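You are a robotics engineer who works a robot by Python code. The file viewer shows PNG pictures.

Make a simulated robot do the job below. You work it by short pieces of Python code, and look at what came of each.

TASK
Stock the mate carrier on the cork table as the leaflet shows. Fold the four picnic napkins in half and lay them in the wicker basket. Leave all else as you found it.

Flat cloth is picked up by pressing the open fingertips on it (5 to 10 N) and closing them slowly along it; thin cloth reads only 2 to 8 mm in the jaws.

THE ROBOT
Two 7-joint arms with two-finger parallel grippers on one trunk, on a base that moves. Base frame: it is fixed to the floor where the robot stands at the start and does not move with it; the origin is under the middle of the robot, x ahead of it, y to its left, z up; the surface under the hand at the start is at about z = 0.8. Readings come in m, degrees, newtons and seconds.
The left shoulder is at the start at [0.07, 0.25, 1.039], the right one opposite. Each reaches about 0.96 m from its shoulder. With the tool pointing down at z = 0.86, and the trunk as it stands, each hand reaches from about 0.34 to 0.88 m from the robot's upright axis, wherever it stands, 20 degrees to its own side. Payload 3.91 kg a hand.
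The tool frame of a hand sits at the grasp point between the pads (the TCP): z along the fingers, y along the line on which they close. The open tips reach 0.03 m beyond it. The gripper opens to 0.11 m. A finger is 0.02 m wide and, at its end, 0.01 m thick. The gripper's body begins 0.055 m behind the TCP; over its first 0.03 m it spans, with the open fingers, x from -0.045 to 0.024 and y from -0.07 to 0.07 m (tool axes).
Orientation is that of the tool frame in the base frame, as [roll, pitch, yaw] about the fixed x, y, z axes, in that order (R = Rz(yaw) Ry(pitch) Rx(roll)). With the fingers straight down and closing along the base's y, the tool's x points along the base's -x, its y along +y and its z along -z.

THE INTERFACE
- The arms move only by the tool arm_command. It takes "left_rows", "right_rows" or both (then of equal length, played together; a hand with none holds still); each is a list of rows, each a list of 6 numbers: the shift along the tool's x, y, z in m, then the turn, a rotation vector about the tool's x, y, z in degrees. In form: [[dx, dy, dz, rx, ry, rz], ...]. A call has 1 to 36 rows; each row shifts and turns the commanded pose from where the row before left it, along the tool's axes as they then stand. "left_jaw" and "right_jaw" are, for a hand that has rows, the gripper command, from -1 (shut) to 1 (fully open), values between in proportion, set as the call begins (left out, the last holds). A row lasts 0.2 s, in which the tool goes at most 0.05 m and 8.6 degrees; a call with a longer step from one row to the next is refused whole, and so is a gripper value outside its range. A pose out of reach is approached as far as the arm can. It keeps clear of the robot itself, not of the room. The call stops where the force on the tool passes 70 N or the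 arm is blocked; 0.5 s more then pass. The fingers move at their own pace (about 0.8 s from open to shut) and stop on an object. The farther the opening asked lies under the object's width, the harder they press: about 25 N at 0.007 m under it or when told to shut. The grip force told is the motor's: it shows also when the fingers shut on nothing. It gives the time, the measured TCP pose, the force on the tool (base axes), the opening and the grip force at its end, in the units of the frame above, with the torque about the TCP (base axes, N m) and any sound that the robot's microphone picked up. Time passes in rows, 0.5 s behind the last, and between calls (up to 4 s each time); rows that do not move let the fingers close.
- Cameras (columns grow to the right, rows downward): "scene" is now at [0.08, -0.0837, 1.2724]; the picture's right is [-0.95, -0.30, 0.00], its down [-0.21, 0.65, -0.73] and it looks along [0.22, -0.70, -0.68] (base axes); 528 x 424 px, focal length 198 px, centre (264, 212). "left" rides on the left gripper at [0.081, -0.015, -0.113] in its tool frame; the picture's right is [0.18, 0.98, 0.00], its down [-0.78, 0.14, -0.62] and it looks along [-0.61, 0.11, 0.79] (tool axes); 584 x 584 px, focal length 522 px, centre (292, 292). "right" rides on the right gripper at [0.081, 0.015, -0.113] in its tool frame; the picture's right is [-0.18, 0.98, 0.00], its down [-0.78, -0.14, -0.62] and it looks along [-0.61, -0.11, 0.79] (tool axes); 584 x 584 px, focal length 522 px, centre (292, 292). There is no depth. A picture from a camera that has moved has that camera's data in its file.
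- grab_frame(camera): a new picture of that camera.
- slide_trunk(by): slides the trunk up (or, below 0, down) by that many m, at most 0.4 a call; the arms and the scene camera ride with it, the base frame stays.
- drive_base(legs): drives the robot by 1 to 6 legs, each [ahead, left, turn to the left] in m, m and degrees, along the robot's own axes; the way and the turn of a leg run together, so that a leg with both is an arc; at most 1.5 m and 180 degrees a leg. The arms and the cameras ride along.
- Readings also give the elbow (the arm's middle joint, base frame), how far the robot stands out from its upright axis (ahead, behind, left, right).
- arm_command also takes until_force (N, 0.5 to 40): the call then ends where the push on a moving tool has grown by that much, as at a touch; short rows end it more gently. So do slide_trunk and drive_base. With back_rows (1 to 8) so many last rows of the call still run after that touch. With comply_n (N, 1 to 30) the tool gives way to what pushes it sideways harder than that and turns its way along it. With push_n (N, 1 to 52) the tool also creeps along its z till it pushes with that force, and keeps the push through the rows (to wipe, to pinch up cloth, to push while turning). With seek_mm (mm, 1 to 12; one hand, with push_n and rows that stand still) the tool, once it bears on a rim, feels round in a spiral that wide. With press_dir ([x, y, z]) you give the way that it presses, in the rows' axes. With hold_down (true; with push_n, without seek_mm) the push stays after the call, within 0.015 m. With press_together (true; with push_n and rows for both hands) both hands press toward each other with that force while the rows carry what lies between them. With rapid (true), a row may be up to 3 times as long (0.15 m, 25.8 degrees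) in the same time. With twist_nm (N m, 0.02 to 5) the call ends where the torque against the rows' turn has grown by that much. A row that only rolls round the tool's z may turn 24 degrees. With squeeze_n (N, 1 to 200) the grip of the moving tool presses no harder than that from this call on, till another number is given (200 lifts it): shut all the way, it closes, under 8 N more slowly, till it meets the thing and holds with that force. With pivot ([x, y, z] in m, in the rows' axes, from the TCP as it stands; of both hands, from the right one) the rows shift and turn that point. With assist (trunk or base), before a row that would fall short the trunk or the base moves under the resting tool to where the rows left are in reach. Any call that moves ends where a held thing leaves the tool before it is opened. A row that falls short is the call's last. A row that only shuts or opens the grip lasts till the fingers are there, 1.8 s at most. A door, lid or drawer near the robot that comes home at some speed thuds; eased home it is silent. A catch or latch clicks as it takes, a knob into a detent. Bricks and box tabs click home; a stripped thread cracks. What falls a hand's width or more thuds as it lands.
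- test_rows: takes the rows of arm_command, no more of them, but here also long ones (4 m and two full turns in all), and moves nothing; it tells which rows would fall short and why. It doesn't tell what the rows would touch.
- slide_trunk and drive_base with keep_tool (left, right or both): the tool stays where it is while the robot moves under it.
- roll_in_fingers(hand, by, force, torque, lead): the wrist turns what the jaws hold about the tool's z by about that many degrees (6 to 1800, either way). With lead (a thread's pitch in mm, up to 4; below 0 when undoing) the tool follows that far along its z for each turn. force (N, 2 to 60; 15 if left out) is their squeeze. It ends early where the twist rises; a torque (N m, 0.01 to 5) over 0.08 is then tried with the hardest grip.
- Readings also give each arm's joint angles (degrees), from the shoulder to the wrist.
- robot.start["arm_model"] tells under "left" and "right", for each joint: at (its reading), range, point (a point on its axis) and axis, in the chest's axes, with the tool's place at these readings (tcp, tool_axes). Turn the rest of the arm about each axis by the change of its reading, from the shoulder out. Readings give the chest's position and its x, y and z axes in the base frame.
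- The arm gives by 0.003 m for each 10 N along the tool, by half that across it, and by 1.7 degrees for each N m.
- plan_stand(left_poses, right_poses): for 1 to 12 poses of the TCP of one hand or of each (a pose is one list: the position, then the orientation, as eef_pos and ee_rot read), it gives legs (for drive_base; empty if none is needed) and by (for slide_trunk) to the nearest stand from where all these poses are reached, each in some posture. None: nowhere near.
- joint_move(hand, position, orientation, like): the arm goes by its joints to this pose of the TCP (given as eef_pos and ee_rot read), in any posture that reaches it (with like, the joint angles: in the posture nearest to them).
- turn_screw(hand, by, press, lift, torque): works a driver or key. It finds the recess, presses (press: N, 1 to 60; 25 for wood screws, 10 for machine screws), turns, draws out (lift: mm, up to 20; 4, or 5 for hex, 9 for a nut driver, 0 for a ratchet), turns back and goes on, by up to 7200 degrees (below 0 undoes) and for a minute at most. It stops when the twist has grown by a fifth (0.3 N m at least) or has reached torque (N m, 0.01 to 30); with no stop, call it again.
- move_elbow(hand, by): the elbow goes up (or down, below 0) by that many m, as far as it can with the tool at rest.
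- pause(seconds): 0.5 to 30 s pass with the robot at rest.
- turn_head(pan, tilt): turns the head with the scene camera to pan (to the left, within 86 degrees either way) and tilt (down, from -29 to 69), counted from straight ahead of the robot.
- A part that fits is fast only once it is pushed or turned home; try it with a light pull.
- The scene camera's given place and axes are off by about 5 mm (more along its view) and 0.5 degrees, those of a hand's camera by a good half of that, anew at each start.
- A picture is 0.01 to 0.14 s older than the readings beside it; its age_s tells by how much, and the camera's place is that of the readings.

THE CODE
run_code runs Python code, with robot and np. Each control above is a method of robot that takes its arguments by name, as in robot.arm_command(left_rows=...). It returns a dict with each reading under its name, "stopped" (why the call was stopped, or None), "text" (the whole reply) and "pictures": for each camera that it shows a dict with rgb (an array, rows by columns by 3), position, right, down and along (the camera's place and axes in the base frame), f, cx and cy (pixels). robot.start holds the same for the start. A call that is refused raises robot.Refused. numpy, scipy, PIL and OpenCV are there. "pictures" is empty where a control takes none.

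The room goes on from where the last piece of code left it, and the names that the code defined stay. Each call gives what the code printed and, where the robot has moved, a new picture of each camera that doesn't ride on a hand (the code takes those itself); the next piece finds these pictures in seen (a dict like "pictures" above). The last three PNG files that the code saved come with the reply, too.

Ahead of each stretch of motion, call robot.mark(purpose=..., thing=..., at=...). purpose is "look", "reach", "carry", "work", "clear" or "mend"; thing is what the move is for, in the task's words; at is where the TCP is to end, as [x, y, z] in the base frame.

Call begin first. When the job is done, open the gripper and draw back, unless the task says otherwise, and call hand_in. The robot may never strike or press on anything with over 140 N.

Request:
begin()

```text
The code runs in /workdir/runs/start0.
clock: 0.0
left_eef_pos: [0.6052, -0.0174, 0.9672]
left_ee_rot: [179.8, -0.3, 179.7]
left_wrist_force: [0.0, 0.0, 0.0]
left_ft_torque: [0.0, 0.0, 0.0]
left_gripper_width: 0.1101
left_grasp_force: 0.1
left_joint angles: [100.3, 13.1, -86.4, 82.1, 99.2, -97.3, 69.6]
left_elbow: [0.4572, 0.322, 1.11]
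right_eef_pos: [0.3733, -0.418, 0.9828]
right_ee_rot: [-180.0, -0.4, 179.9]
right_wrist_force: [0.0, 0.0, 0.0]
right_ft_torque: [0.0, 0.0, 0.0]
right_gripper_width: 0.1101
right_grasp_force: 0.1
right_joint angles: [151.5, 86.1, -128.3, 128.8, -72.3, 105.7, -136.1]
right_elbow: [0.1009, -0.648, 1.0699]
trunk travel left (down, up): [-0.474, 0.466]
robot x, y, heading: [-0.0029, -0.0027, -0.3]
stands out: [0.66, 0.29, 0.39, 0.72]
chest position: [0.0034, -0.0018, 1.0382]
chest axes: [[1.0, 0.0, -0.0033], [0.0, 1.0, 0.0017], [0.0033, -0.0017, 1.0]]
head pan, tilt: [-72.5, 42.9]
at 0 s; pictures: scene
```

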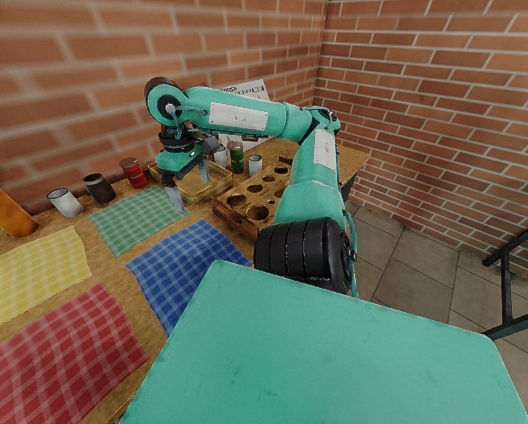

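```python
from PIL import Image
print(robot.start.keys())
print(robot.start['arm_model'])
def save(p,name,scale=1):
    im=Image.fromarray(p['rgb'])
    if scale!=1: im=im.resize((int(im.width*scale),int(im.height*scale)),Image.LANCZOS)
    im.save(name)
P={}
for c in ['scene','left','right']:
    r=robot.grab_frame(camera=c)
    p=r['pictures'][c]; P[c]=p
    print(c,{k:v for k,v in p.items() if k!='rgb'})
    save(p,c+'.png',3 if c=='scene' else 1.5)
```

```text
dict_keys(['stopped', 'text', 'clock', 'left_eef_pos', 'left_ee_rot', 'left_wrist_force', 'left_ft_torque', 'left_gripper_width', 'left_grasp_force', 'left_joint angles', 'left_elbow', 'right_eef_pos', 'right_ee_rot', 'right_wrist_force', 'right_ft_torque', 'right_gripper_width', 'right_grasp_force', 'right_joint angles', 'right_elbow', 'trunk travel left (down, up)', 'robot x, y, heading', 'stands out', 'chest position', 'chest axes', 'head pan, tilt', 'pictures', 'arm_model'])
{'left': {'at': [100.28, 13.15, -86.4, 82.13, 99.21, -97.3, 69.58], 'range': [[-66.0, 170.0], [-23.0, 147.0], [-147.0, 147.0], [2.0, 144.0], [-164.0, 164.0], [-115.0, 115.0], [-172.0, 172.0]], 'point': [[0.0665, 0.1761, 0.0003], [0.0665, 0.2517, 0.0001], [0.1814, 0.2791, 0.0213], [0.4538, 0.3234, 0.0728], [0.5126, 0.2203, 0.0912], [0.5983, -0.014, 0.1233], [0.5984, -0.014, 0.0683]], 'axis': [[0.0, -1.0, 0.0017], [-0.1817, 0.0016, 0.9834], [-0.9576, -0.2278, -0.1765], [0.1954, -0.0627, -0.9787], [-0.3409, 0.9314, -0.1277], [-0.939, -0.3439, -0.0019], [-0.002, 0.0, 1.0]], 'slides': [False, False, False, False, False, False, False], 'tcp': [0.5987, -0.014, -0.0667], 'tool_axes': [[-1.0, 0.0053, -0.002], [0.0053, 1.0, 0.0001], [0.002, 0.0, -1.0]]}, 'right': {'at': [151.46, 86.09, -128.34, 128.84, -72.32, 105.71, -136.05], 'range': [[-66.0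, 170.0], [-23.0, 147.0], [-147.0, 147.0], [2.0, 144.0], [-164.0, 164.0], [-115.0, 115.0], [-172.0, 172.0]], 'point': [[0.0665, -0.1727, 0.0008], [0.0665, -0.2483, 0.001], [0.0704, -0.368, 0.0084], [0.0978, -0.6462, 0.0335], [0.1921, -0.582, 0.0712], [0.3667, -0.414, 0.1387], [0.3667, -0.4142, 0.0837]], 'axis': [[0.0, -1.0, 0.0017], [0.8801, -0.0008, -0.4748], [0.0324, -0.9976, 0.0617], [-0.3965, 0.0439, 0.917], [0.6943, 0.6678, 0.2682], [-0.6927, 0.7212, -0.0027], [0.0, -0.0038, -1.0]], 'slides': [False, False, False, False, False, False, False], 'tcp': [0.3667, -0.4147, -0.0513], 'tool_axes': [[-1.0, 0.0019, 0.0], [0.0019, 1.0, -0.0038], [0.0, -0.0038, -1.0]]}}
scene {'position': array([ 0.08  , -0.0837,  1.2724]), 'right': array([-0.9538, -0.3006,  0.0027]), 'down': array([-0.207 ,  0.6505, -0.7308]), 'along': array([ 0.2179, -0.6975, -0.6826]), 'f': 198.2, 'cx': 264.0, 'cy': 212.0, 'age_s': 0.016}
left {'position': array([ 0.5254, -0.0317,  1.0796]), 'right': array([-0.172 ,  0.9851,  0.004 ]), 'down': array([0.7799, 0.1337, 0.6114]), 'along': array([ 0.6018,  0.1083, -0.7913]), 'f': 521.7, 'cx': 292.0, 'cy': 292.0, 'age_s': 0.019}
right {'position': array([ 0.2933, -0.4041,  1.0967]), 'right': array([ 0.181 ,  0.9835, -0.0022]), 'down': array([ 0.7801, -0.1421,  0.6094]), 'along': array([ 0.599 , -0.112 , -0.7928]), 'f': 521.7, 'cx': 292.0, 'cy': 292.0, 'age_s': 0.02}
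at 0 s; pictures: scene.png, left.png, right.png
```

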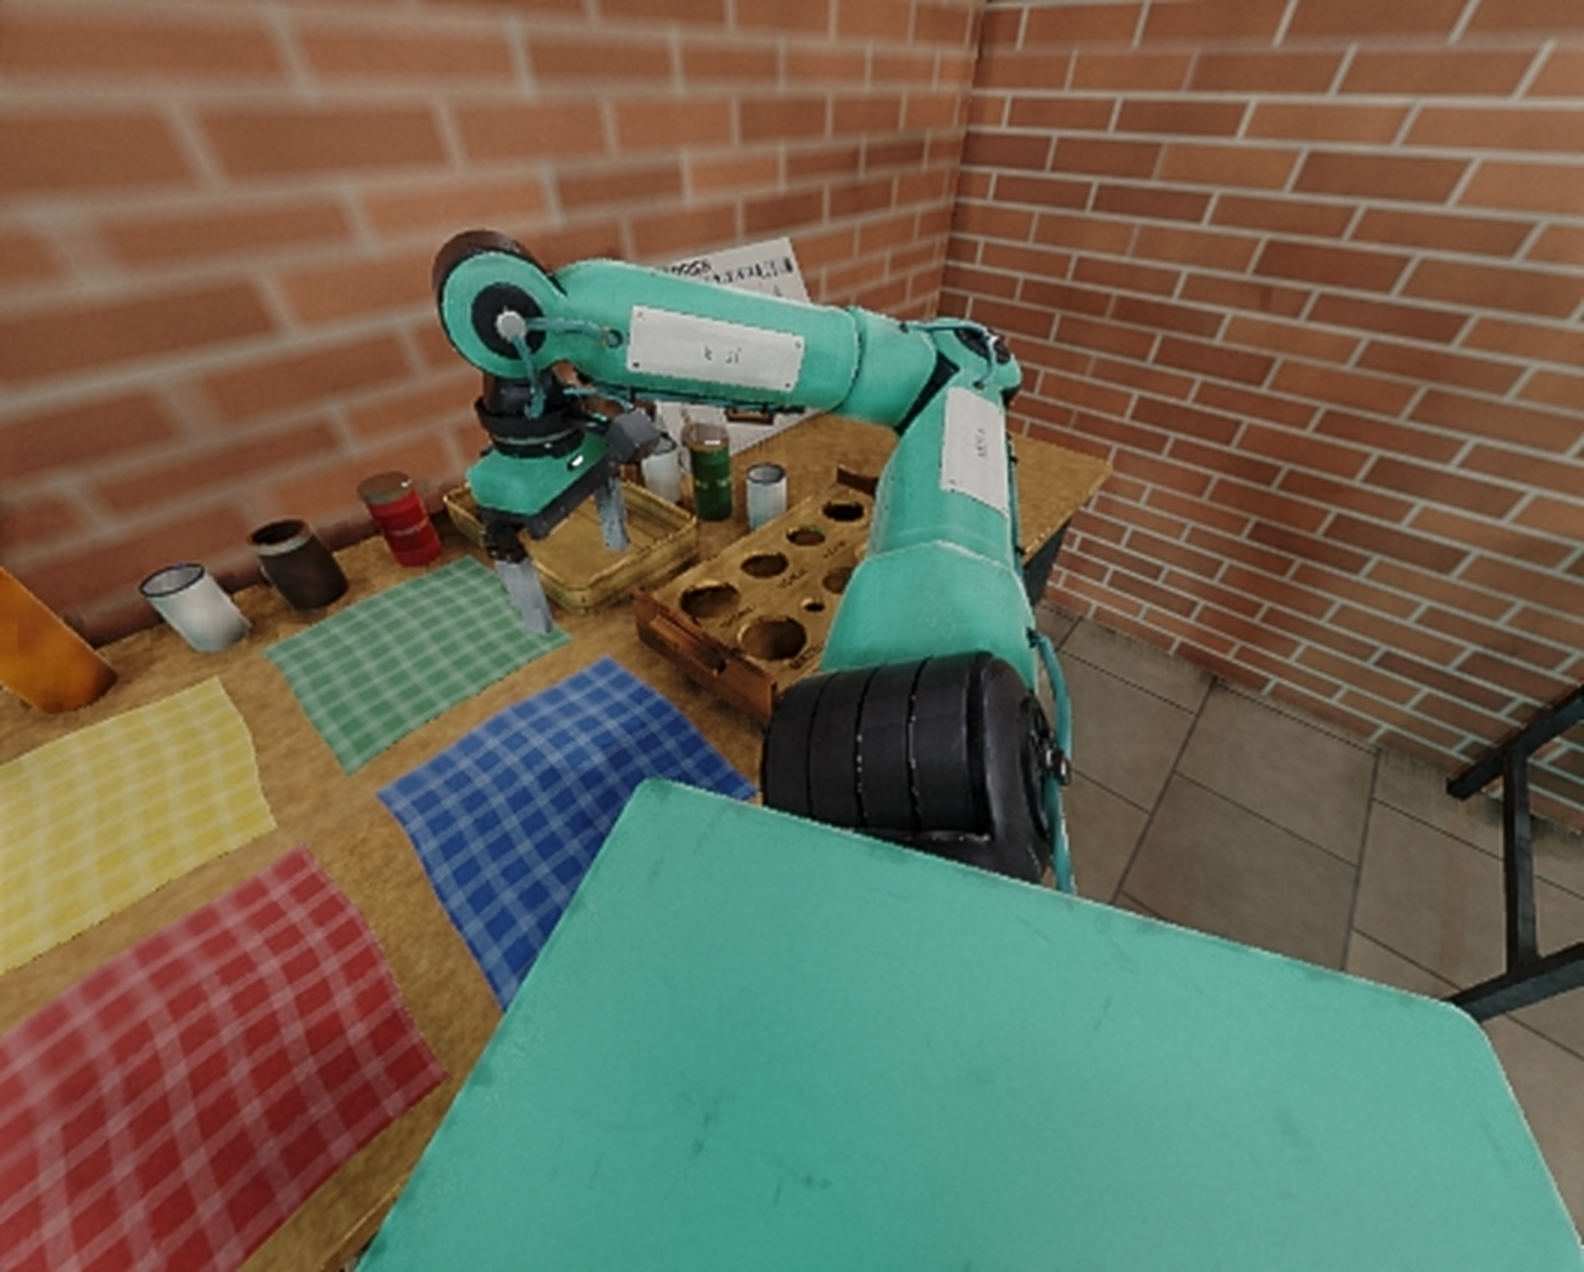

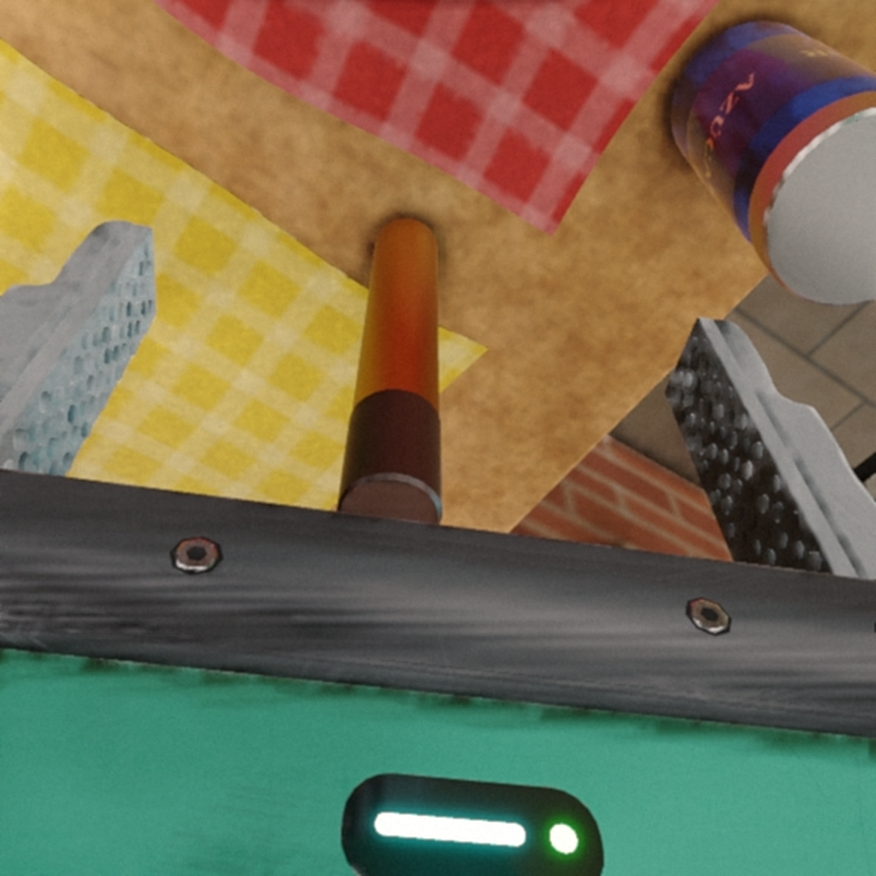

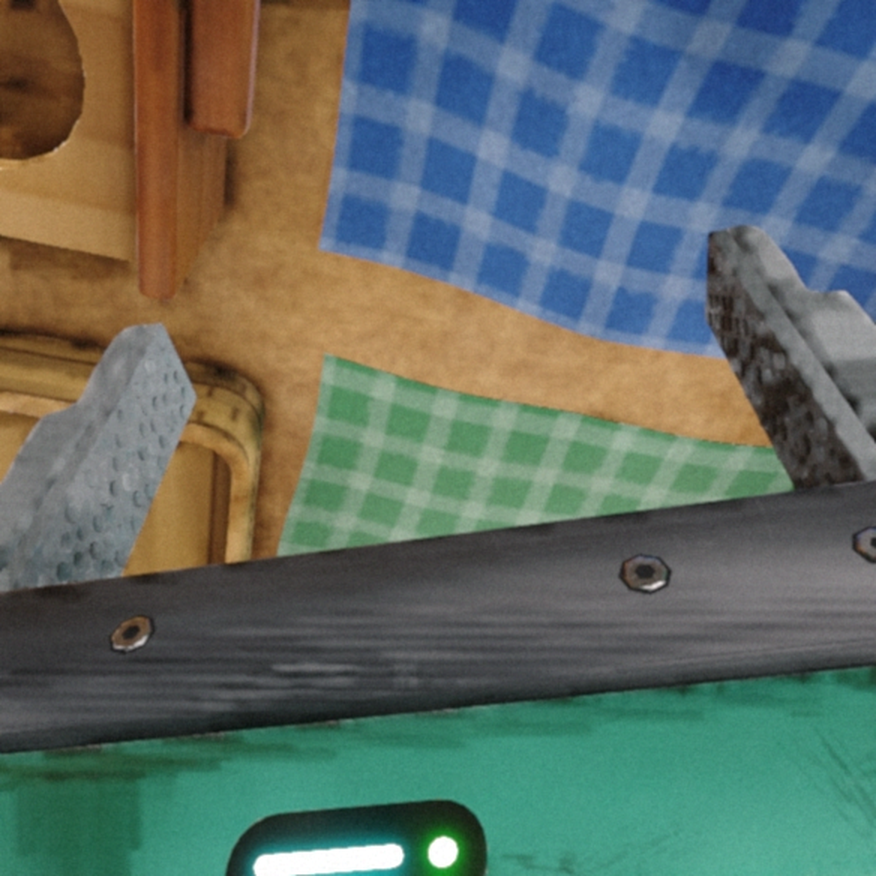

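```python
robot.mark(purpose="look",thing="the cork table",at=[0.6052,-0.0174,0.9672])
r=robot.turn_head(pan=-20,tilt=42)
print(r['text'])
p=robot.grab_frame(camera='scene')['pictures']['scene']; S1=p; S0=P['scene']
save(p,'scene.png',3)
```

```text
clock: 1.6
left_eef_pos: [0.605, -0.0178, 0.9673]
left_ee_rot: [179.7, -0.3, 179.7]
left_wrist_force: [0.0, 0.1, 0.0]
left_ft_torque: [-0.01, 0.0, 0.0]
left_gripper_width: 0.1101
left_grasp_force: 0.1
left_joint angles: [100.3, 13.1, -86.4, 82.1, 99.2, -97.4, 69.6]
left_elbow: [0.4582, 0.3211, 1.11]
right_eef_pos: [0.3732, -0.4183, 0.9827]
right_ee_rot: [-180.0, -0.4, 179.9]
right_wrist_force: [0.1, -0.2, 0.1]
right_ft_torque: [0.02, 0.01, 0.0]
right_gripper_width: 0.1101
right_grasp_force: 0.2
right_joint angles: [151.5, 86.2, -128.3, 128.8, -72.3, 105.8, -136.1]
right_elbow: [0.1009, -0.648, 1.0699]
trunk travel left (down, up): [-0.474, 0.466]
robot x, y, heading: [-0.0029, -0.0027, -0.3]
stands out: [0.66, 0.29, 0.39, 0.72]
chest position: [0.0034, -0.0018, 1.0382]
chest axes: [[1.0, 0.0, -0.0034], [0.0, 1.0, 0.0017], [0.0034, -0.0017, 1.0]]
head pan, tilt: [-20.0, 42.1]
at 2 s; pictures: scene, scene.png
```

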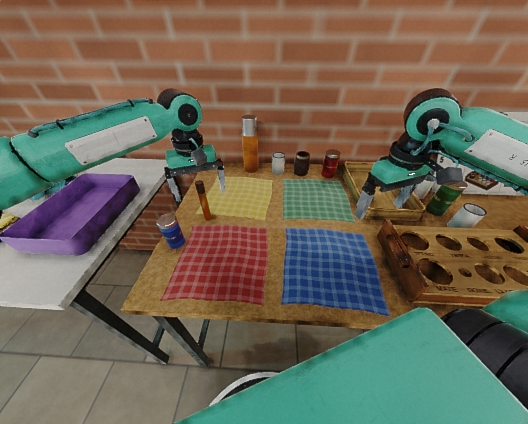

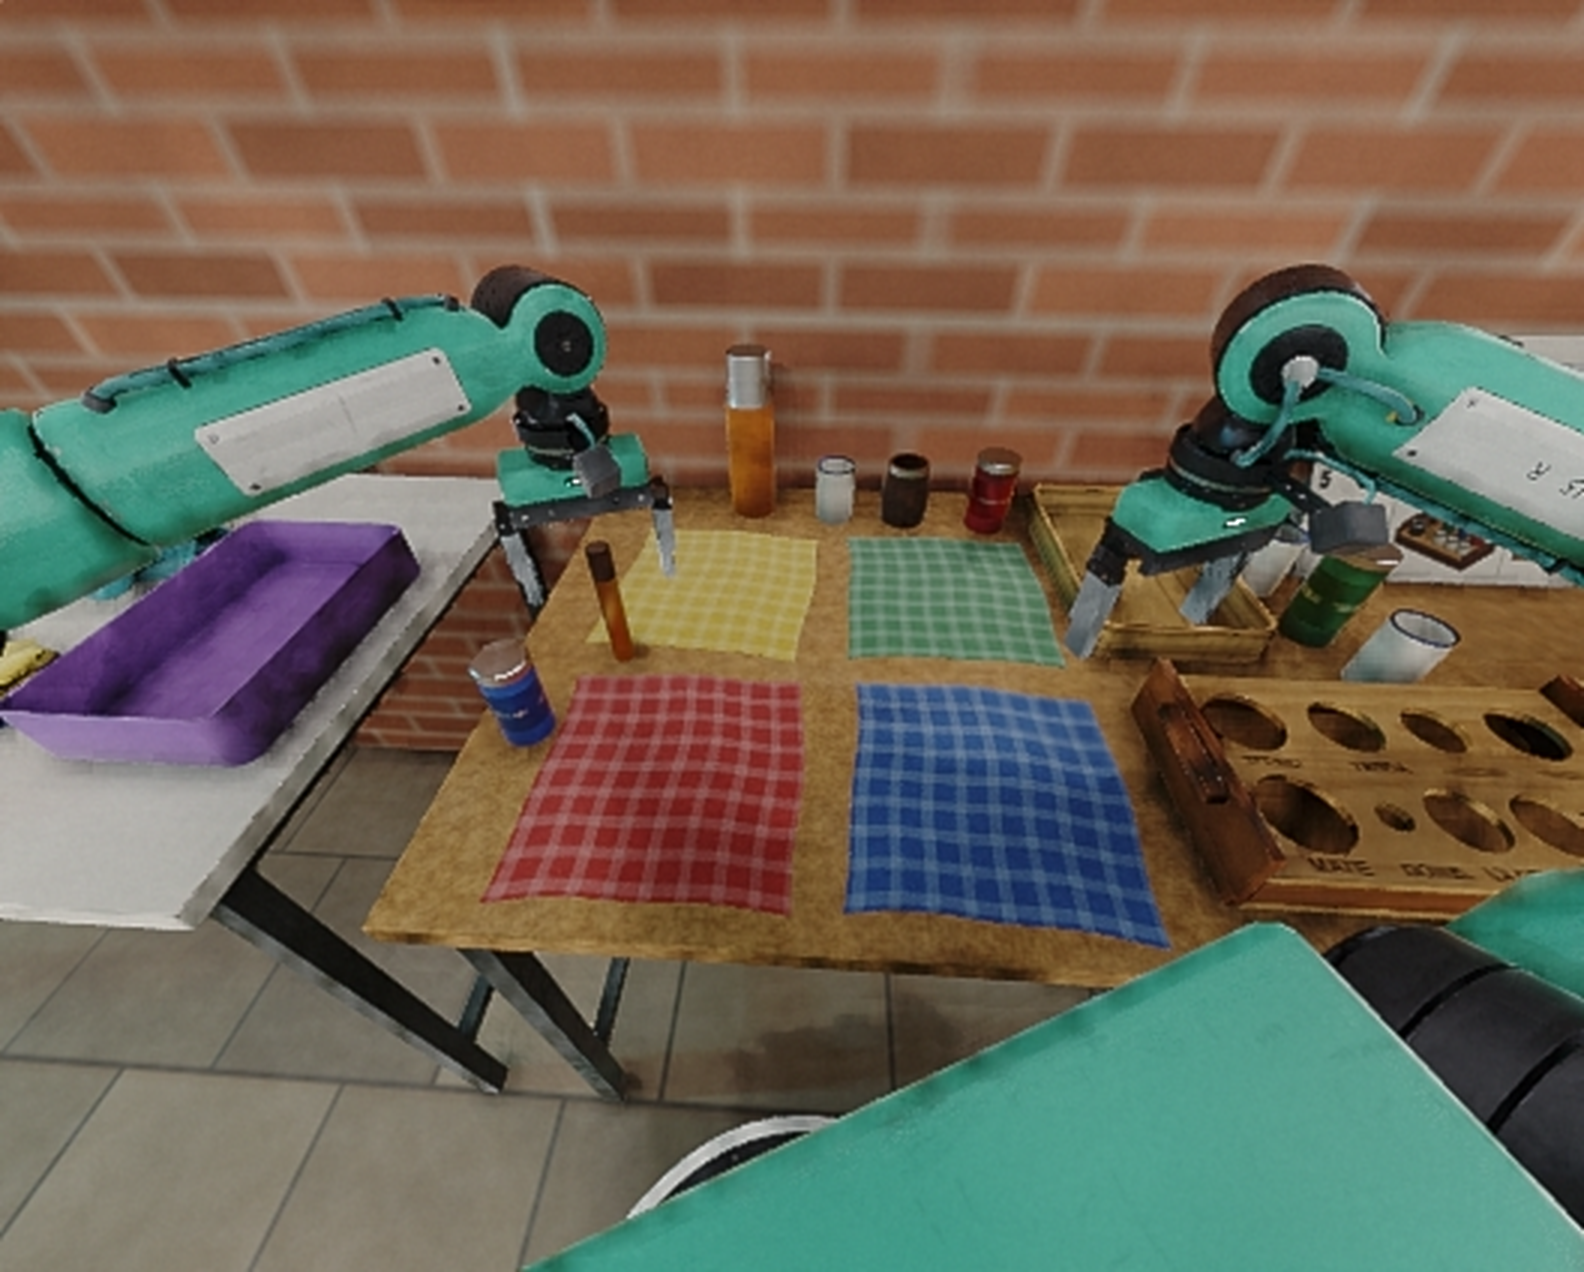

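```python
from scipy.spatial.transform import Rotation as Rot, Slerp
import cv2
def ray(p,u,v):
    d=p['along']+p['right']*(u-p['cx'])/p['f']+p['down']*(v-p['cy'])/p['f']
    return d/np.linalg.norm(d)
def onz(p,u,v,z=0.8,s=1):
    d=ray(p,u/s,v/s); t=(z-p['position'][2])/d[2]
    return p['position']+t*d
def proj(p,X):
    X=np.asarray(X,float)-p['position']; a=X@p['along']
    return np.stack([p['cx']+p['f']*(X@p['right'])/a,p['cy']+p['f']*(X@p['down'])/a],-1)
def tri(obs):
    A=np.zeros((3,3));b=np.zeros(3)
    for p,u,v in obs:
        d=ray(p,u,v);M=np.eye(3)-np.outer(d,d);A+=M;b+=M@p['position']
    X=np.linalg.solve(A,b)
    return X,[np.round(proj(p,X)-[u,v],1) for p,u,v in obs]
np.set_printoptions(precision=4,suppress=True)
print({k:v for k,v in S1.items() if k!='rgb'})
for n,(u,v) in dict(tableFL=(365,932),tableF2=(1100,975),tableBL=(595,515),redFL=(483,901),redFR=(790,914),redBR=(802,684),redBL=(579,678),bluFL=(845,912),bluFR=(1170,946),bluBR=(1089,703),bluBL=(858,684),yFL=(587,641),yFR=(795,660),yBR=(818,541),yBL=(655,531),gFL=(849,657),gFR=(1064,666),gBR=(1021,544),gBL=(849,539),thermos=(755,508),cup=(835,515),mate=(903,518),red=(985,525),blue=(530,730),bomb=(624,655),green=(1305,632)).items():
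    print(n,onz(S1,u,v,0.8,3))
print(tri([(S1,587/3,641/3),(P['left'],487/1.5,349/1.5)]))
print(tri([(S1,579/3,678/3),(P['left'],553/1.5,235/1.5)]))
print(tri([(S1,1064/3,666/3),(P['right'],326/1.5,354/1.5)]))
print(tri([(S1,1089/3,703/3),(P['right'],319/1.5,249/1.5)]))
```

```text
{'position': array([ 0.1353, -0.0316,  1.2736]), 'right': array([-0.3417, -0.9398, -0.0004]), 'down': array([-0.6324,  0.2303, -0.7396]), 'along': array([ 0.6952, -0.2525, -0.673 ]), 'f': 198.2, 'cx': 264.0, 'cy': 212.0, 'age_s': 0.03}
tableFL [0.42   0.2128 0.8   ]
tableF2 [ 0.2035 -0.2946  0.8   ]
tableBL [ 0.9849 -0.0207  0.8   ]
redFL [0.4145 0.1283 0.8   ]
redFR [ 0.3216 -0.0975  0.8   ]
redBR [ 0.5479 -0.193   0.8   ]
redBL [0.6401 0.034  0.8   ]
bluFL [ 0.3083 -0.1385  0.8   ]
bluFR [ 0.2016 -0.3581  0.8   ]
bluBR [ 0.419  -0.4673  0.8   ]
bluBL [ 0.5271 -0.2502  0.8   ]
yFL [0.6986 0.0196 0.8   ]
yFR [ 0.5854 -0.1987  0.8   ]
yBR [ 0.8022 -0.3136  0.8   ]
yBL [ 0.9087 -0.0985  0.8   ]
gFL [ 0.5689 -0.2582  0.8   ]
gFR [ 0.4732 -0.4787  0.8   ]
gBR [ 0.696  -0.5826  0.8   ]
gBL [ 0.7917 -0.3575  0.8   ]
thermos [ 0.9213 -0.2562  0.8   ]
cup [ 0.8597 -0.3645  0.8   ]
mate [ 0.8164 -0.4578  0.8   ]
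red [ 0.757  -0.5632  0.8   ]
blue [0.5825 0.0871 0.8   ]
bomb [ 0.6599 -0.0177  0.8   ]
green [ 0.422  -0.7862  0.8   ]
(array([0.6799, 0.0169, 0.8153]), [array([0.3, 0. ]), array([1.7, 0.7])])
(array([0.6335, 0.0322, 0.8058]), [array([0.3, 0. ]), array([1.6, 0.7])])
(array([ 0.4758, -0.4894,  0.7874]), [array([0.9, 1.3]), array([2.8, 7.3])])
(array([ 0.4225, -0.4781,  0.7881]), [array([0.8, 0.8]), array([2.4, 4.8])])
at 2 s; pictures: none, as the robot has not moved
```

```python
TH=np.radians(-23.1)
ev=np.array([np.cos(TH),np.sin(TH),0]); el=np.array([-np.sin(TH),np.cos(TH),0]); ez=np.array([0,0,1.])
# table frame: a (away from robot), l (to the left), z
def W(a,l,z): return a*ev+l*el+z*ez
def T(X): X=np.asarray(X); return np.array([X@ev,X@el,X[2]])
def topview(p,z=0.8,a0=0.2,a1=1.1,l0=-1.3,l1=0.5,res=0.00125,grid=0.1):
    A=np.arange(a1,a0,-res);L=np.arange(l1,l0,-res)
    LL,AA=np.meshgrid(L,A)
    X=AA[...,None]*ev+LL[...,None]*el+z*ez
    uv=proj(p,X).astype(np.float32)
    bad=((X-p['position'])@p['along'])<0.01
    uv[bad]=-10
    im=cv2.remap(p['rgb'],uv[...,0]-0.5,uv[...,1]-0.5,cv2.INTER_CUBIC)
    im=np.ascontiguousarray(im)
    if grid:
        ov=im.copy()
        for a in np.arange(np.ceil(a0/grid)*grid,a1,grid):
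            y=int(round((a1-a)/res));cv2.line(ov,(0,y),(im.shape[1],y),(255,255,255),1);cv2.putText(im,'%.2f'%a,(2,y-2),0,0.4,(255,255,0),1);cv2.putText(ov,'%.2f'%a,(2,y-2),0,0.4,(255,255,0),1)
        for l in np.arange(np.ceil(l0/grid)*grid,l1,grid):
            x=int(round((l1-l)/res));cv2.line(ov,(x,0),(x,im.shape[0]),(255,255,255),1);cv2.putText(im,'%.2f'%l,(x+2,12),0,0.4,(255,255,0),1);cv2.putText(ov,'%.2f'%l,(x+2,12),0,0.4,(255,255,0),1)
        im=cv2.addWeighted(ov,0.35,im,0.65,0)
    return im
Image.fromarray(np.vstack([topview(S1),topview(S0)])).save('top.png')
for n,(p,u,v) in dict(leafB1=(S1,1390,585),leafB2=(S1,1584,590),leafB3=(S0,735,455),leafB4=(S0,820,413),tFR=(S0,1110,465),tBR=(S0,1010,432)).items():
    print(n,T(onz(p,u,v,0.8,3)))
```

```text
leafB1 [ 0.7975 -0.7218  0.8   ]
leafB2 [ 0.8    -0.9647  0.8   ]
leafB3 [ 0.8067 -0.7137  0.8   ]
leafB4 [ 0.8068 -0.9486  0.8   ]
tFR [ 0.3031 -1.1016  0.8   ]
tBR [ 0.4886 -1.1113  0.8   ]
at 2 s; pictures: top.png
```

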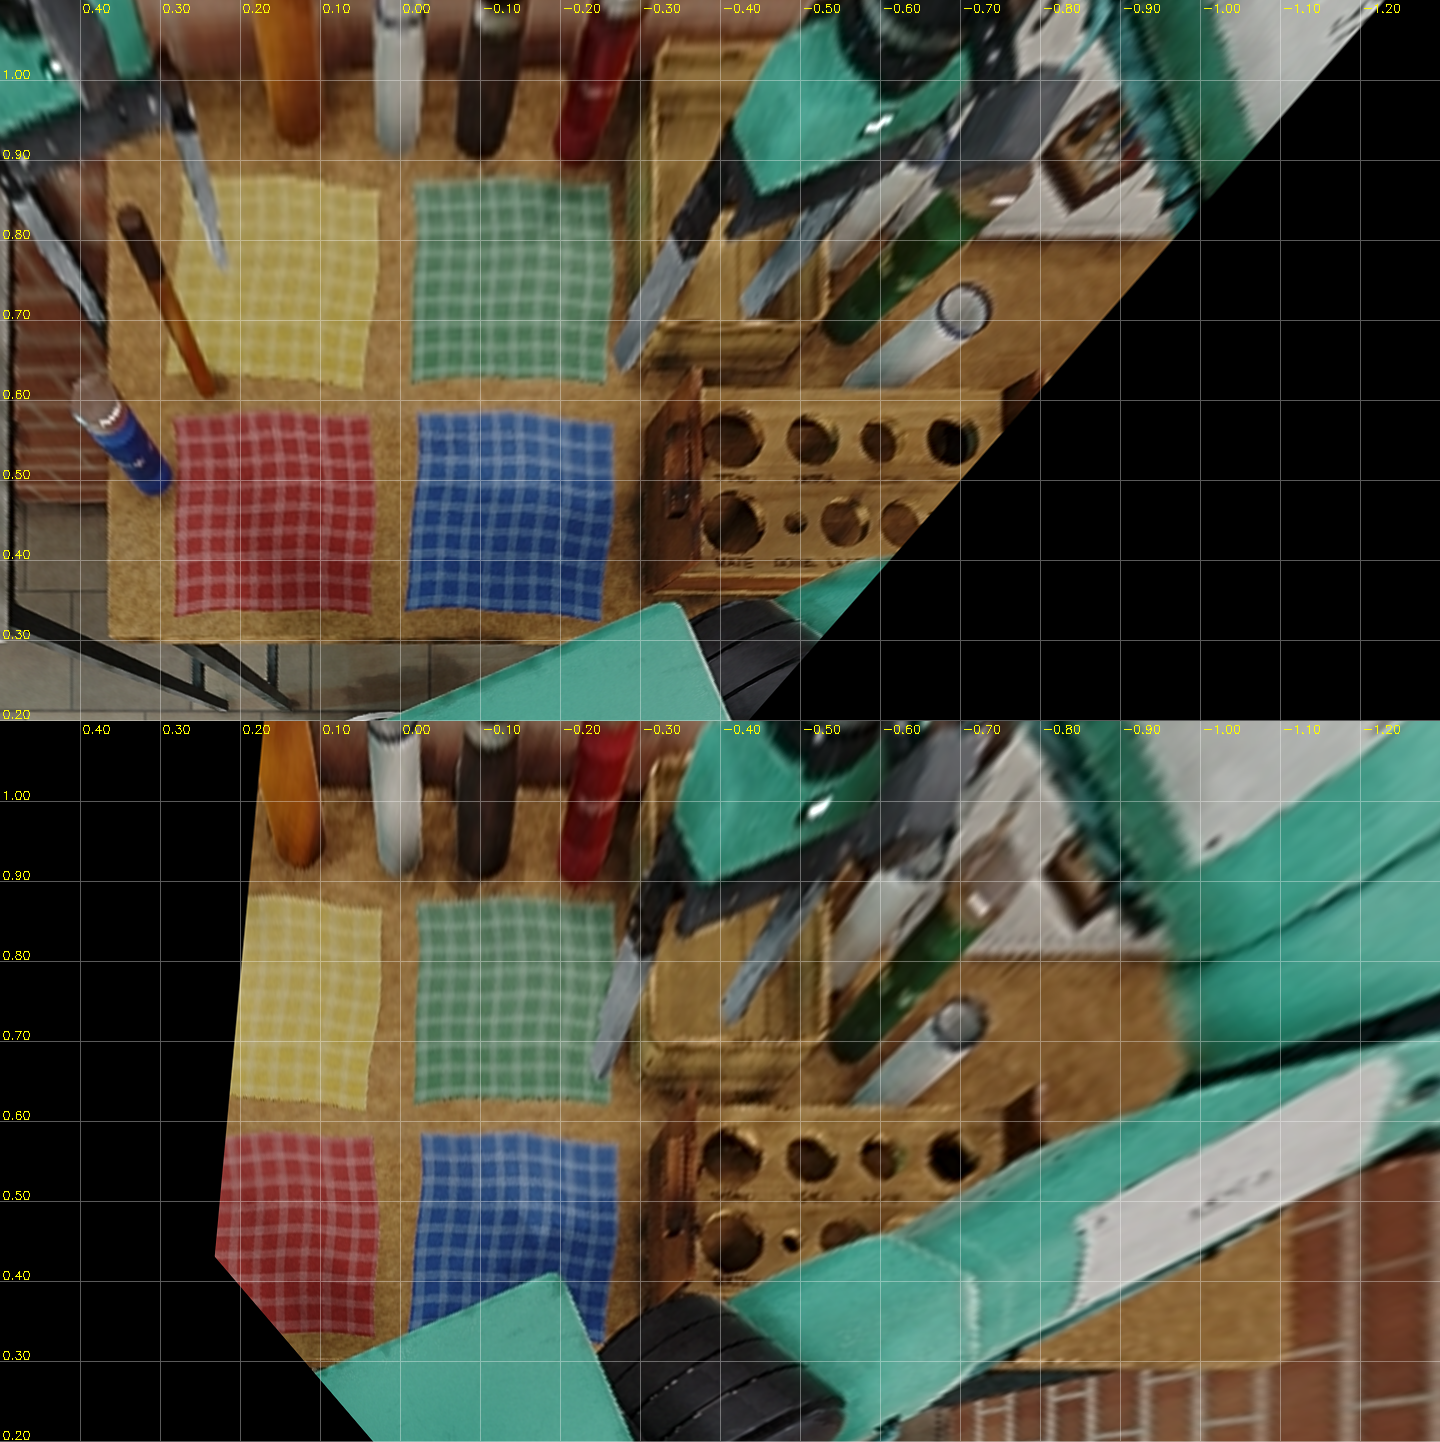

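```python
ST=dict(robot.start); ST.update({k:v for k,v in r.items()})
def upd(r):
    global ST
    for k,v in r.items():
        if k!='pictures': ST[k]=v
    return r
R0=Rot.from_matrix(np.array([[-1,0,0],[0,1,0],[0,0,-1.]]))
def RT(yaw=0,tilt=0,roll=0,spin=0):
    # yaw in the table frame (deg, to the left), tilt forward, roll sideways, spin about the tool axis
    return Rot.from_euler('z',np.degrees(TH)+yaw,degrees=True)*Rot.from_euler('y',-tilt,degrees=True)*Rot.from_euler('x',roll,degrees=True)*R0*Rot.from_euler('z',spin,degrees=True)
def pose(h): return np.array(ST[h+'_eef_pos'],float),Rot.from_euler('xyz',ST[h+'_ee_rot'],degrees=True)
def torows(p0,r0,samples):
    rows=[]
    for p,q in samples:
        rows.append(list(r0.inv().apply(p-p0))+list((r0.inv()*q).as_rotvec(degrees=True))); p0,r0=p,q
    return [[float(x) for x in w] for w in rows]
def path(start,wps,v=0.04,w=7.0,blend=0.05,n=None,ease=True):
    pts=[start]+list(wps)
    # dense polyline
    Pp=[];Q=[]
    for (p0,q0),(p1,q1) in zip(pts[:-1],pts[1:]):
        L=max(np.linalg.norm(p1-p0),(q0.inv()*q1).magnitude()*180/np.pi/w*v,1e-4)
        m=max(int(L/0.001),1); t=np.arange(m)/m
        Pp.append(p0+t[:,None]*(p1-p0)); Q.append(Slerp([0,1],Rot.concatenate([q0,q1]))(t).as_quat())
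    Pp.append(pts[-1][0][None]);Q.append(pts[-1][1].as_quat()[None])
    Pp=np.vstack(Pp);Q=np.vstack(Q)
    for i in range(1,len(Q)):
        if Q[i]@Q[i-1]<0:Q[i]*=-1
    N=len(Pp); k=int(blend/0.001/2)
    if k>0 and len(pts)>2:
        P2=Pp.copy();Q2=Q.copy()
        for i in range(N):
            kk=min(k,i,N-1-i); P2[i]=Pp[i-kk:i+kk+1].mean(0);Q2[i]=Q[i-kk:i+kk+1].mean(0)
        Pp,Q=P2,Q2/np.linalg.norm(Q2,axis=1)[:,None]
    tot=N*0.001
    if n is None: n=int(np.ceil(tot/v))+(2 if ease else 0)
    n=max(n,1)
    wt=np.ones(n)
    if ease and n>=4: wt[0]=wt[-1]=0.35;wt[1]=wt[-2]=0.75
    elif ease and n==3: wt[0]=wt[-1]=0.6
    s=np.cumsum(wt)/wt.sum()*(N-1)
    out=[]
    for x in s:
        i=min(int(x),N-2);f=x-i
        out.append((Pp[i]*(1-f)+Pp[i+1]*f,Rot.from_quat(Q[i]*(1-f)+Q[i+1]*f)))
    return out
def mkrows(h,wps,start=None,**k):
    s=start or pose(h); return torows(*s,path(s,wps,**k))
def show(r):
    print('stopped:',r.get('stopped'))
    for h in ['left','right']:
        p,q=pose(h); z=q.apply([0,0,1]);y=q.apply([0,1,0])
        print(h,'T',T(p),'zax',np.round(T(z),3),'yax',np.round(T(y),3),'F',ST[h+'_wrist_force'],'w',ST[h+'_gripper_width'],'g',ST[h+'_grasp_force'],'q',ST[h+'_joint angles'],'elb',np.round(T(ST[h+'_elbow']),3))
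    known=('clock','left_','right_','trunk travel','robot x','stands out','chest','head pan')
    for line in r['text'].split('\n'):
        if not line.startswith(known): print('  >',line)
    print('t',ST['clock'],'base',ST['robot x, y, heading'],'chest',ST['chest position'])
def grab(c,name=None,s=1.5):
    p=robot.grab_frame(camera=c)['pictures'][c]
    if name: save(p,name,s)
    return p
CAM={'left':dict(o=np.array([0.081,-0.015,-0.113]),r=np.array([0.18,0.98,0]),d=np.array([-0.78,0.14,-0.62]),a=np.array([-0.61,0.11,0.79])),
     'right':dict(o=np.array([0.081,0.015,-0.113]),r=np.array([-0.18,0.98,0]),d=np.array([-0.78,-0.14,-0.62]),a=np.array([-0.61,-0.11,0.79]))}
def vcam(h,p,q):
    c=CAM[h];return dict(position=p+q.apply(c['o']),right=q.apply(c['r']),down=q.apply(c['d']),along=q.apply(c['a']),f=521.7,cx=292,cy=292)
d=ray(S0,790/3,238/3)
for l in (-0.93,-0.97,-1.0):
    t=(l-S0['position']@el)/(d@el);print(T(S0['position']+t*d))
tp=(W(0.50,-0.66,1.10),RT(-4,42))
c=vcam('right',*tp)
print(T(c['position']))
for X in [(0.8,-0.58,0.8),(0.8,-0.97,0.8),(0.95,-0.58,1.09),(0.95,-0.97,1.09)]: print(proj(c,W(*X)))
rows=mkrows('right',[(W(0.5,-0.36,1.06),RT(15,12)),tp])
print(len(rows),robot.test_rows(right_rows=rows)['text'])
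```

```text
[ 0.8679 -0.93    1.0823]
[ 0.9023 -0.97    1.0737]
[ 0.9281 -1.      1.0673]
[ 0.3656 -0.6356  1.1298]
[404.6295  -1.6519]
[25.871  92.9567]
[446.0996 331.5816]
[118.8306 375.701 ]
14 right hand would fall short: row 11, 12, 13, 14 (row 11: joint 7 at its end (1 is at the shoulder); short by 0.029 m and 3.0 degrees; another posture of the arm reaches the last pose; with assist the robot looks for a place from which the rows are in reach)
at 2 s; pictures: scene
```

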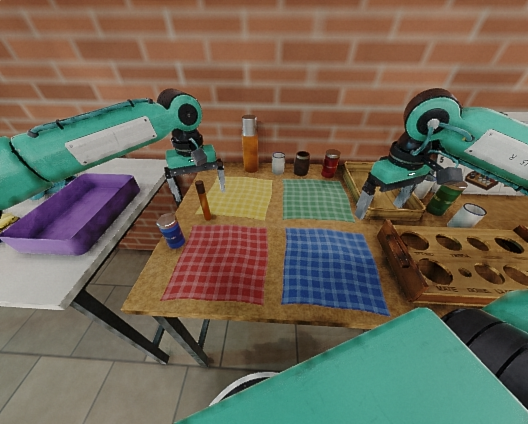

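```python
AM=robot.start['arm_model']
from scipy.optimize import least_squares
def fk_chest(h,q):
    m=AM[h];R=np.eye(3);t=np.zeros(3);pts=[];axs=[]
    for i in range(7):
        pt=np.array(m['point'][i]);ax=np.array(m['axis'][i]);ax=ax/np.linalg.norm(ax)
        pts.append(R@pt+t);axs.append(R@ax)
        Ri=cv2.Rodrigues(ax*np.radians(q[i]-m['at'][i]))[0]
        t=t+R@(pt-Ri@pt);R=R@Ri
    return R@np.array(m['tcp'])+t,R@np.array(m['tool_axes']).T,np.array(pts),np.array(axs)
def chest(): return np.array(ST['chest position']),np.array(ST['chest axes']).T
def chest_at(a,l,z,yaw=0): return W(a,l,z),Rot.from_euler('z',np.degrees(TH)+yaw,degrees=True).as_matrix()
def fk(h,q,ch=None):
    c,A=ch or chest();p,R,pts,ax=fk_chest(h,q);return c+A@p,A@R,pts@A.T+c,ax@A.T
def ikstep(h,q,p,Rm,ch,it=40):
    q=np.array(q,float);rg=np.array(AM[h]['range'])
    for _ in range(it):
        pp,R,pts,ax=fk(h,q,ch)
        e=np.r_[p-pp,0.3*Rot.from_matrix(Rm@R.T).as_rotvec()]
        if np.linalg.norm(e)<2e-4:break
        J=np.vstack([np.cross(ax,pp-pts).T,0.3*ax.T])
        mid=rg.mean(1);half=(rg[:,1]-rg[:,0])/2;x=(q-mid)/half
        wv=np.maximum(1-np.abs(x)**6,0.02)
        dq=wv*(J.T@np.linalg.solve((J*wv)@J.T+1e-4*np.eye(6),e))
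        dq=np.degrees(dq);m=np.abs(dq).max()
        if m>10:dq*=10/m
        q=np.clip(q+dq,rg[:,0],rg[:,1])
    return q,np.linalg.norm(e)
def follow(h,samples,q=None,ch=None,verbose=True):
    q=ST[h+'_joint angles'] if q is None else q;worst=0
    for p,r_ in samples:
        q,e=ikstep(h,q,p,r_.as_matrix(),ch);worst=max(worst,e)
    if verbose: print(h,np.round(q),'err',round(worst,4),'elbow',np.round(T(fk(h,q,ch)[2][3]),3))
    return q,worst
for h in ['left','right']:
    p,R,pts,ax=fk(h,ST[h+'_joint angles']);print(p,ST[h+'_eef_pos'],Rot.from_matrix(R).as_euler('xyz',degrees=True));print(np.linalg.norm(np.diff(pts,axis=0),axis=1))
for tp in [(W(0.50,-0.66,1.10),RT(-4,42)),(W(0.52,-0.52,1.10),RT(-15,45)),(W(0.55,-0.50,1.10),RT(-25,42)),(W(0.58,-0.60,1.12),RT(-10,35))]:
    s=path(pose('right'),[tp]);follow('right',s)
    c=vcam('right',*tp)
    print([np.round(proj(c,W(*X))) for X in [(0.8,-0.58,0.8),(0.8,-0.97,0.8),(0.90,-0.58,1.08),(0.90,-0.97,1.08)]])
    print(robot.test_rows(right_rows=torows(*pose('right'),s))['text'])
```

```text
[ 0.6018 -0.0157  0.9696] [0.605, -0.0178, 0.9673] [179.8     -0.0881 179.6978]
[0.0756 0.12   0.2807 0.1201 0.2515 0.055 ]
[ 0.3697 -0.4169  0.9852] [0.3732, -0.4183, 0.9827] [-179.9448   -0.1917  179.8601]
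[0.0756 0.12   0.2807 0.1201 0.2515 0.055 ]
right [ 101.  126.  -60.   99.  -90.   88. -172.] err 0.0522 elbow [ 0.093 -0.596  1.005]
[array([405.,  -2.]), array([26., 93.]), array([449., 317.]), array([ 95., 367.])]
right hand would fall short: row 10, 11, 12, 13 (row 10: joint 7 at its end (1 is at the shoulder); short by 0.031 m and 3.0 degrees; another posture of the arm reaches the last pose; with assist the robot looks for a place from which the rows are in reach)
right [ 148.  115.  -86.  121. -114.  113. -155.] err 0.0002 elbow [ 0.232 -0.576  0.912]
[array([306., -16.]), array([ -6., 112.]), array([378., 305.]), array([ 78., 353.])]
every row is in reach
right [ 139.  109.  -88.  120. -117.  113. -140.] err 0.0002 elbow [ 0.246 -0.585  0.954]
[array([328., -14.]), array([ 55., 143.]), array([421., 317.]), array([134., 368.])]
every row is in reach
right [ 138.  106.  -82.   96. -111.  111. -170.] err 0.0002 elbow [ 0.258 -0.586  0.974]
[array([358., -20.]), array([ -9., 113.]), array([429., 333.]), array([ 53., 395.])]
every row is in reach
at 2 s; pictures: scene
```

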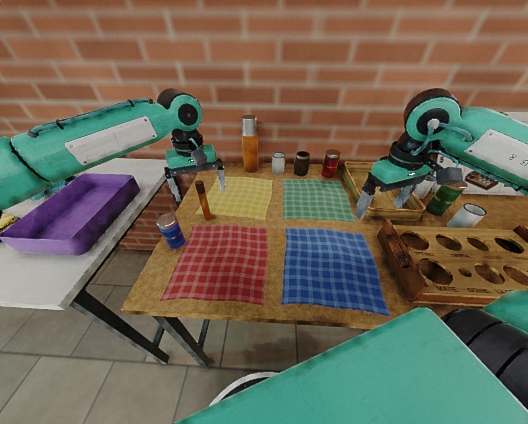

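```python
tp=(W(0.54,-0.49,1.11),RT(-26,40))
s=path(pose('right'),[tp]);follow('right',s)
rows=torows(*pose('right'),s)
t=robot.test_rows(right_rows=rows)['text'];print(t)
if 'every row' in t:
    robot.mark(purpose="look",thing="the leaflet",at=list(tp[0]))
    r=upd(robot.arm_command(right_rows=rows));show(r)
    L1=grab('right');Image.fromarray(L1['rgb'][::-1,::-1]).resize((1460,1460),Image.LANCZOS).save('right.png')
    S2=grab('scene','scene.png',3)
```

```text
right [ 128.  108.  -78.  121. -112.  114. -136.] err 0.0002 elbow [ 0.238 -0.591  0.979]
every row is in reach
stopped: None
left T [0.5636 0.2215 0.9673] zax [-0.007  0.003 -1.   ] yax [-0.387  0.922  0.005] F [0.5, -0.3, 0.1] w 0.1101 g 0.0 q [100.5, 13.1, -86.7, 81.9, 99.5, -97.2, 69.4] elb [0.294 0.474 1.111]
right T [ 0.5383 -0.4887  1.1116] zax [ 0.58  -0.281 -0.765] yax [0.437 0.899 0.001] F [0.3, 0.4, 0.1] w 0.1101 g 0.1 q [98.7, 112.0, -55.7, 121.3, -104.9, 104.0, -131.9] elb [ 0.187 -0.602  1.029]
  > right joints allow a turn about the tool's z of: [300.0, -40.0]
t 5.0 base [-0.0029, -0.0027, -0.3] chest [0.0027, -0.002, 1.0378]
at 5 s; pictures: scene, right.png, scene.png
```

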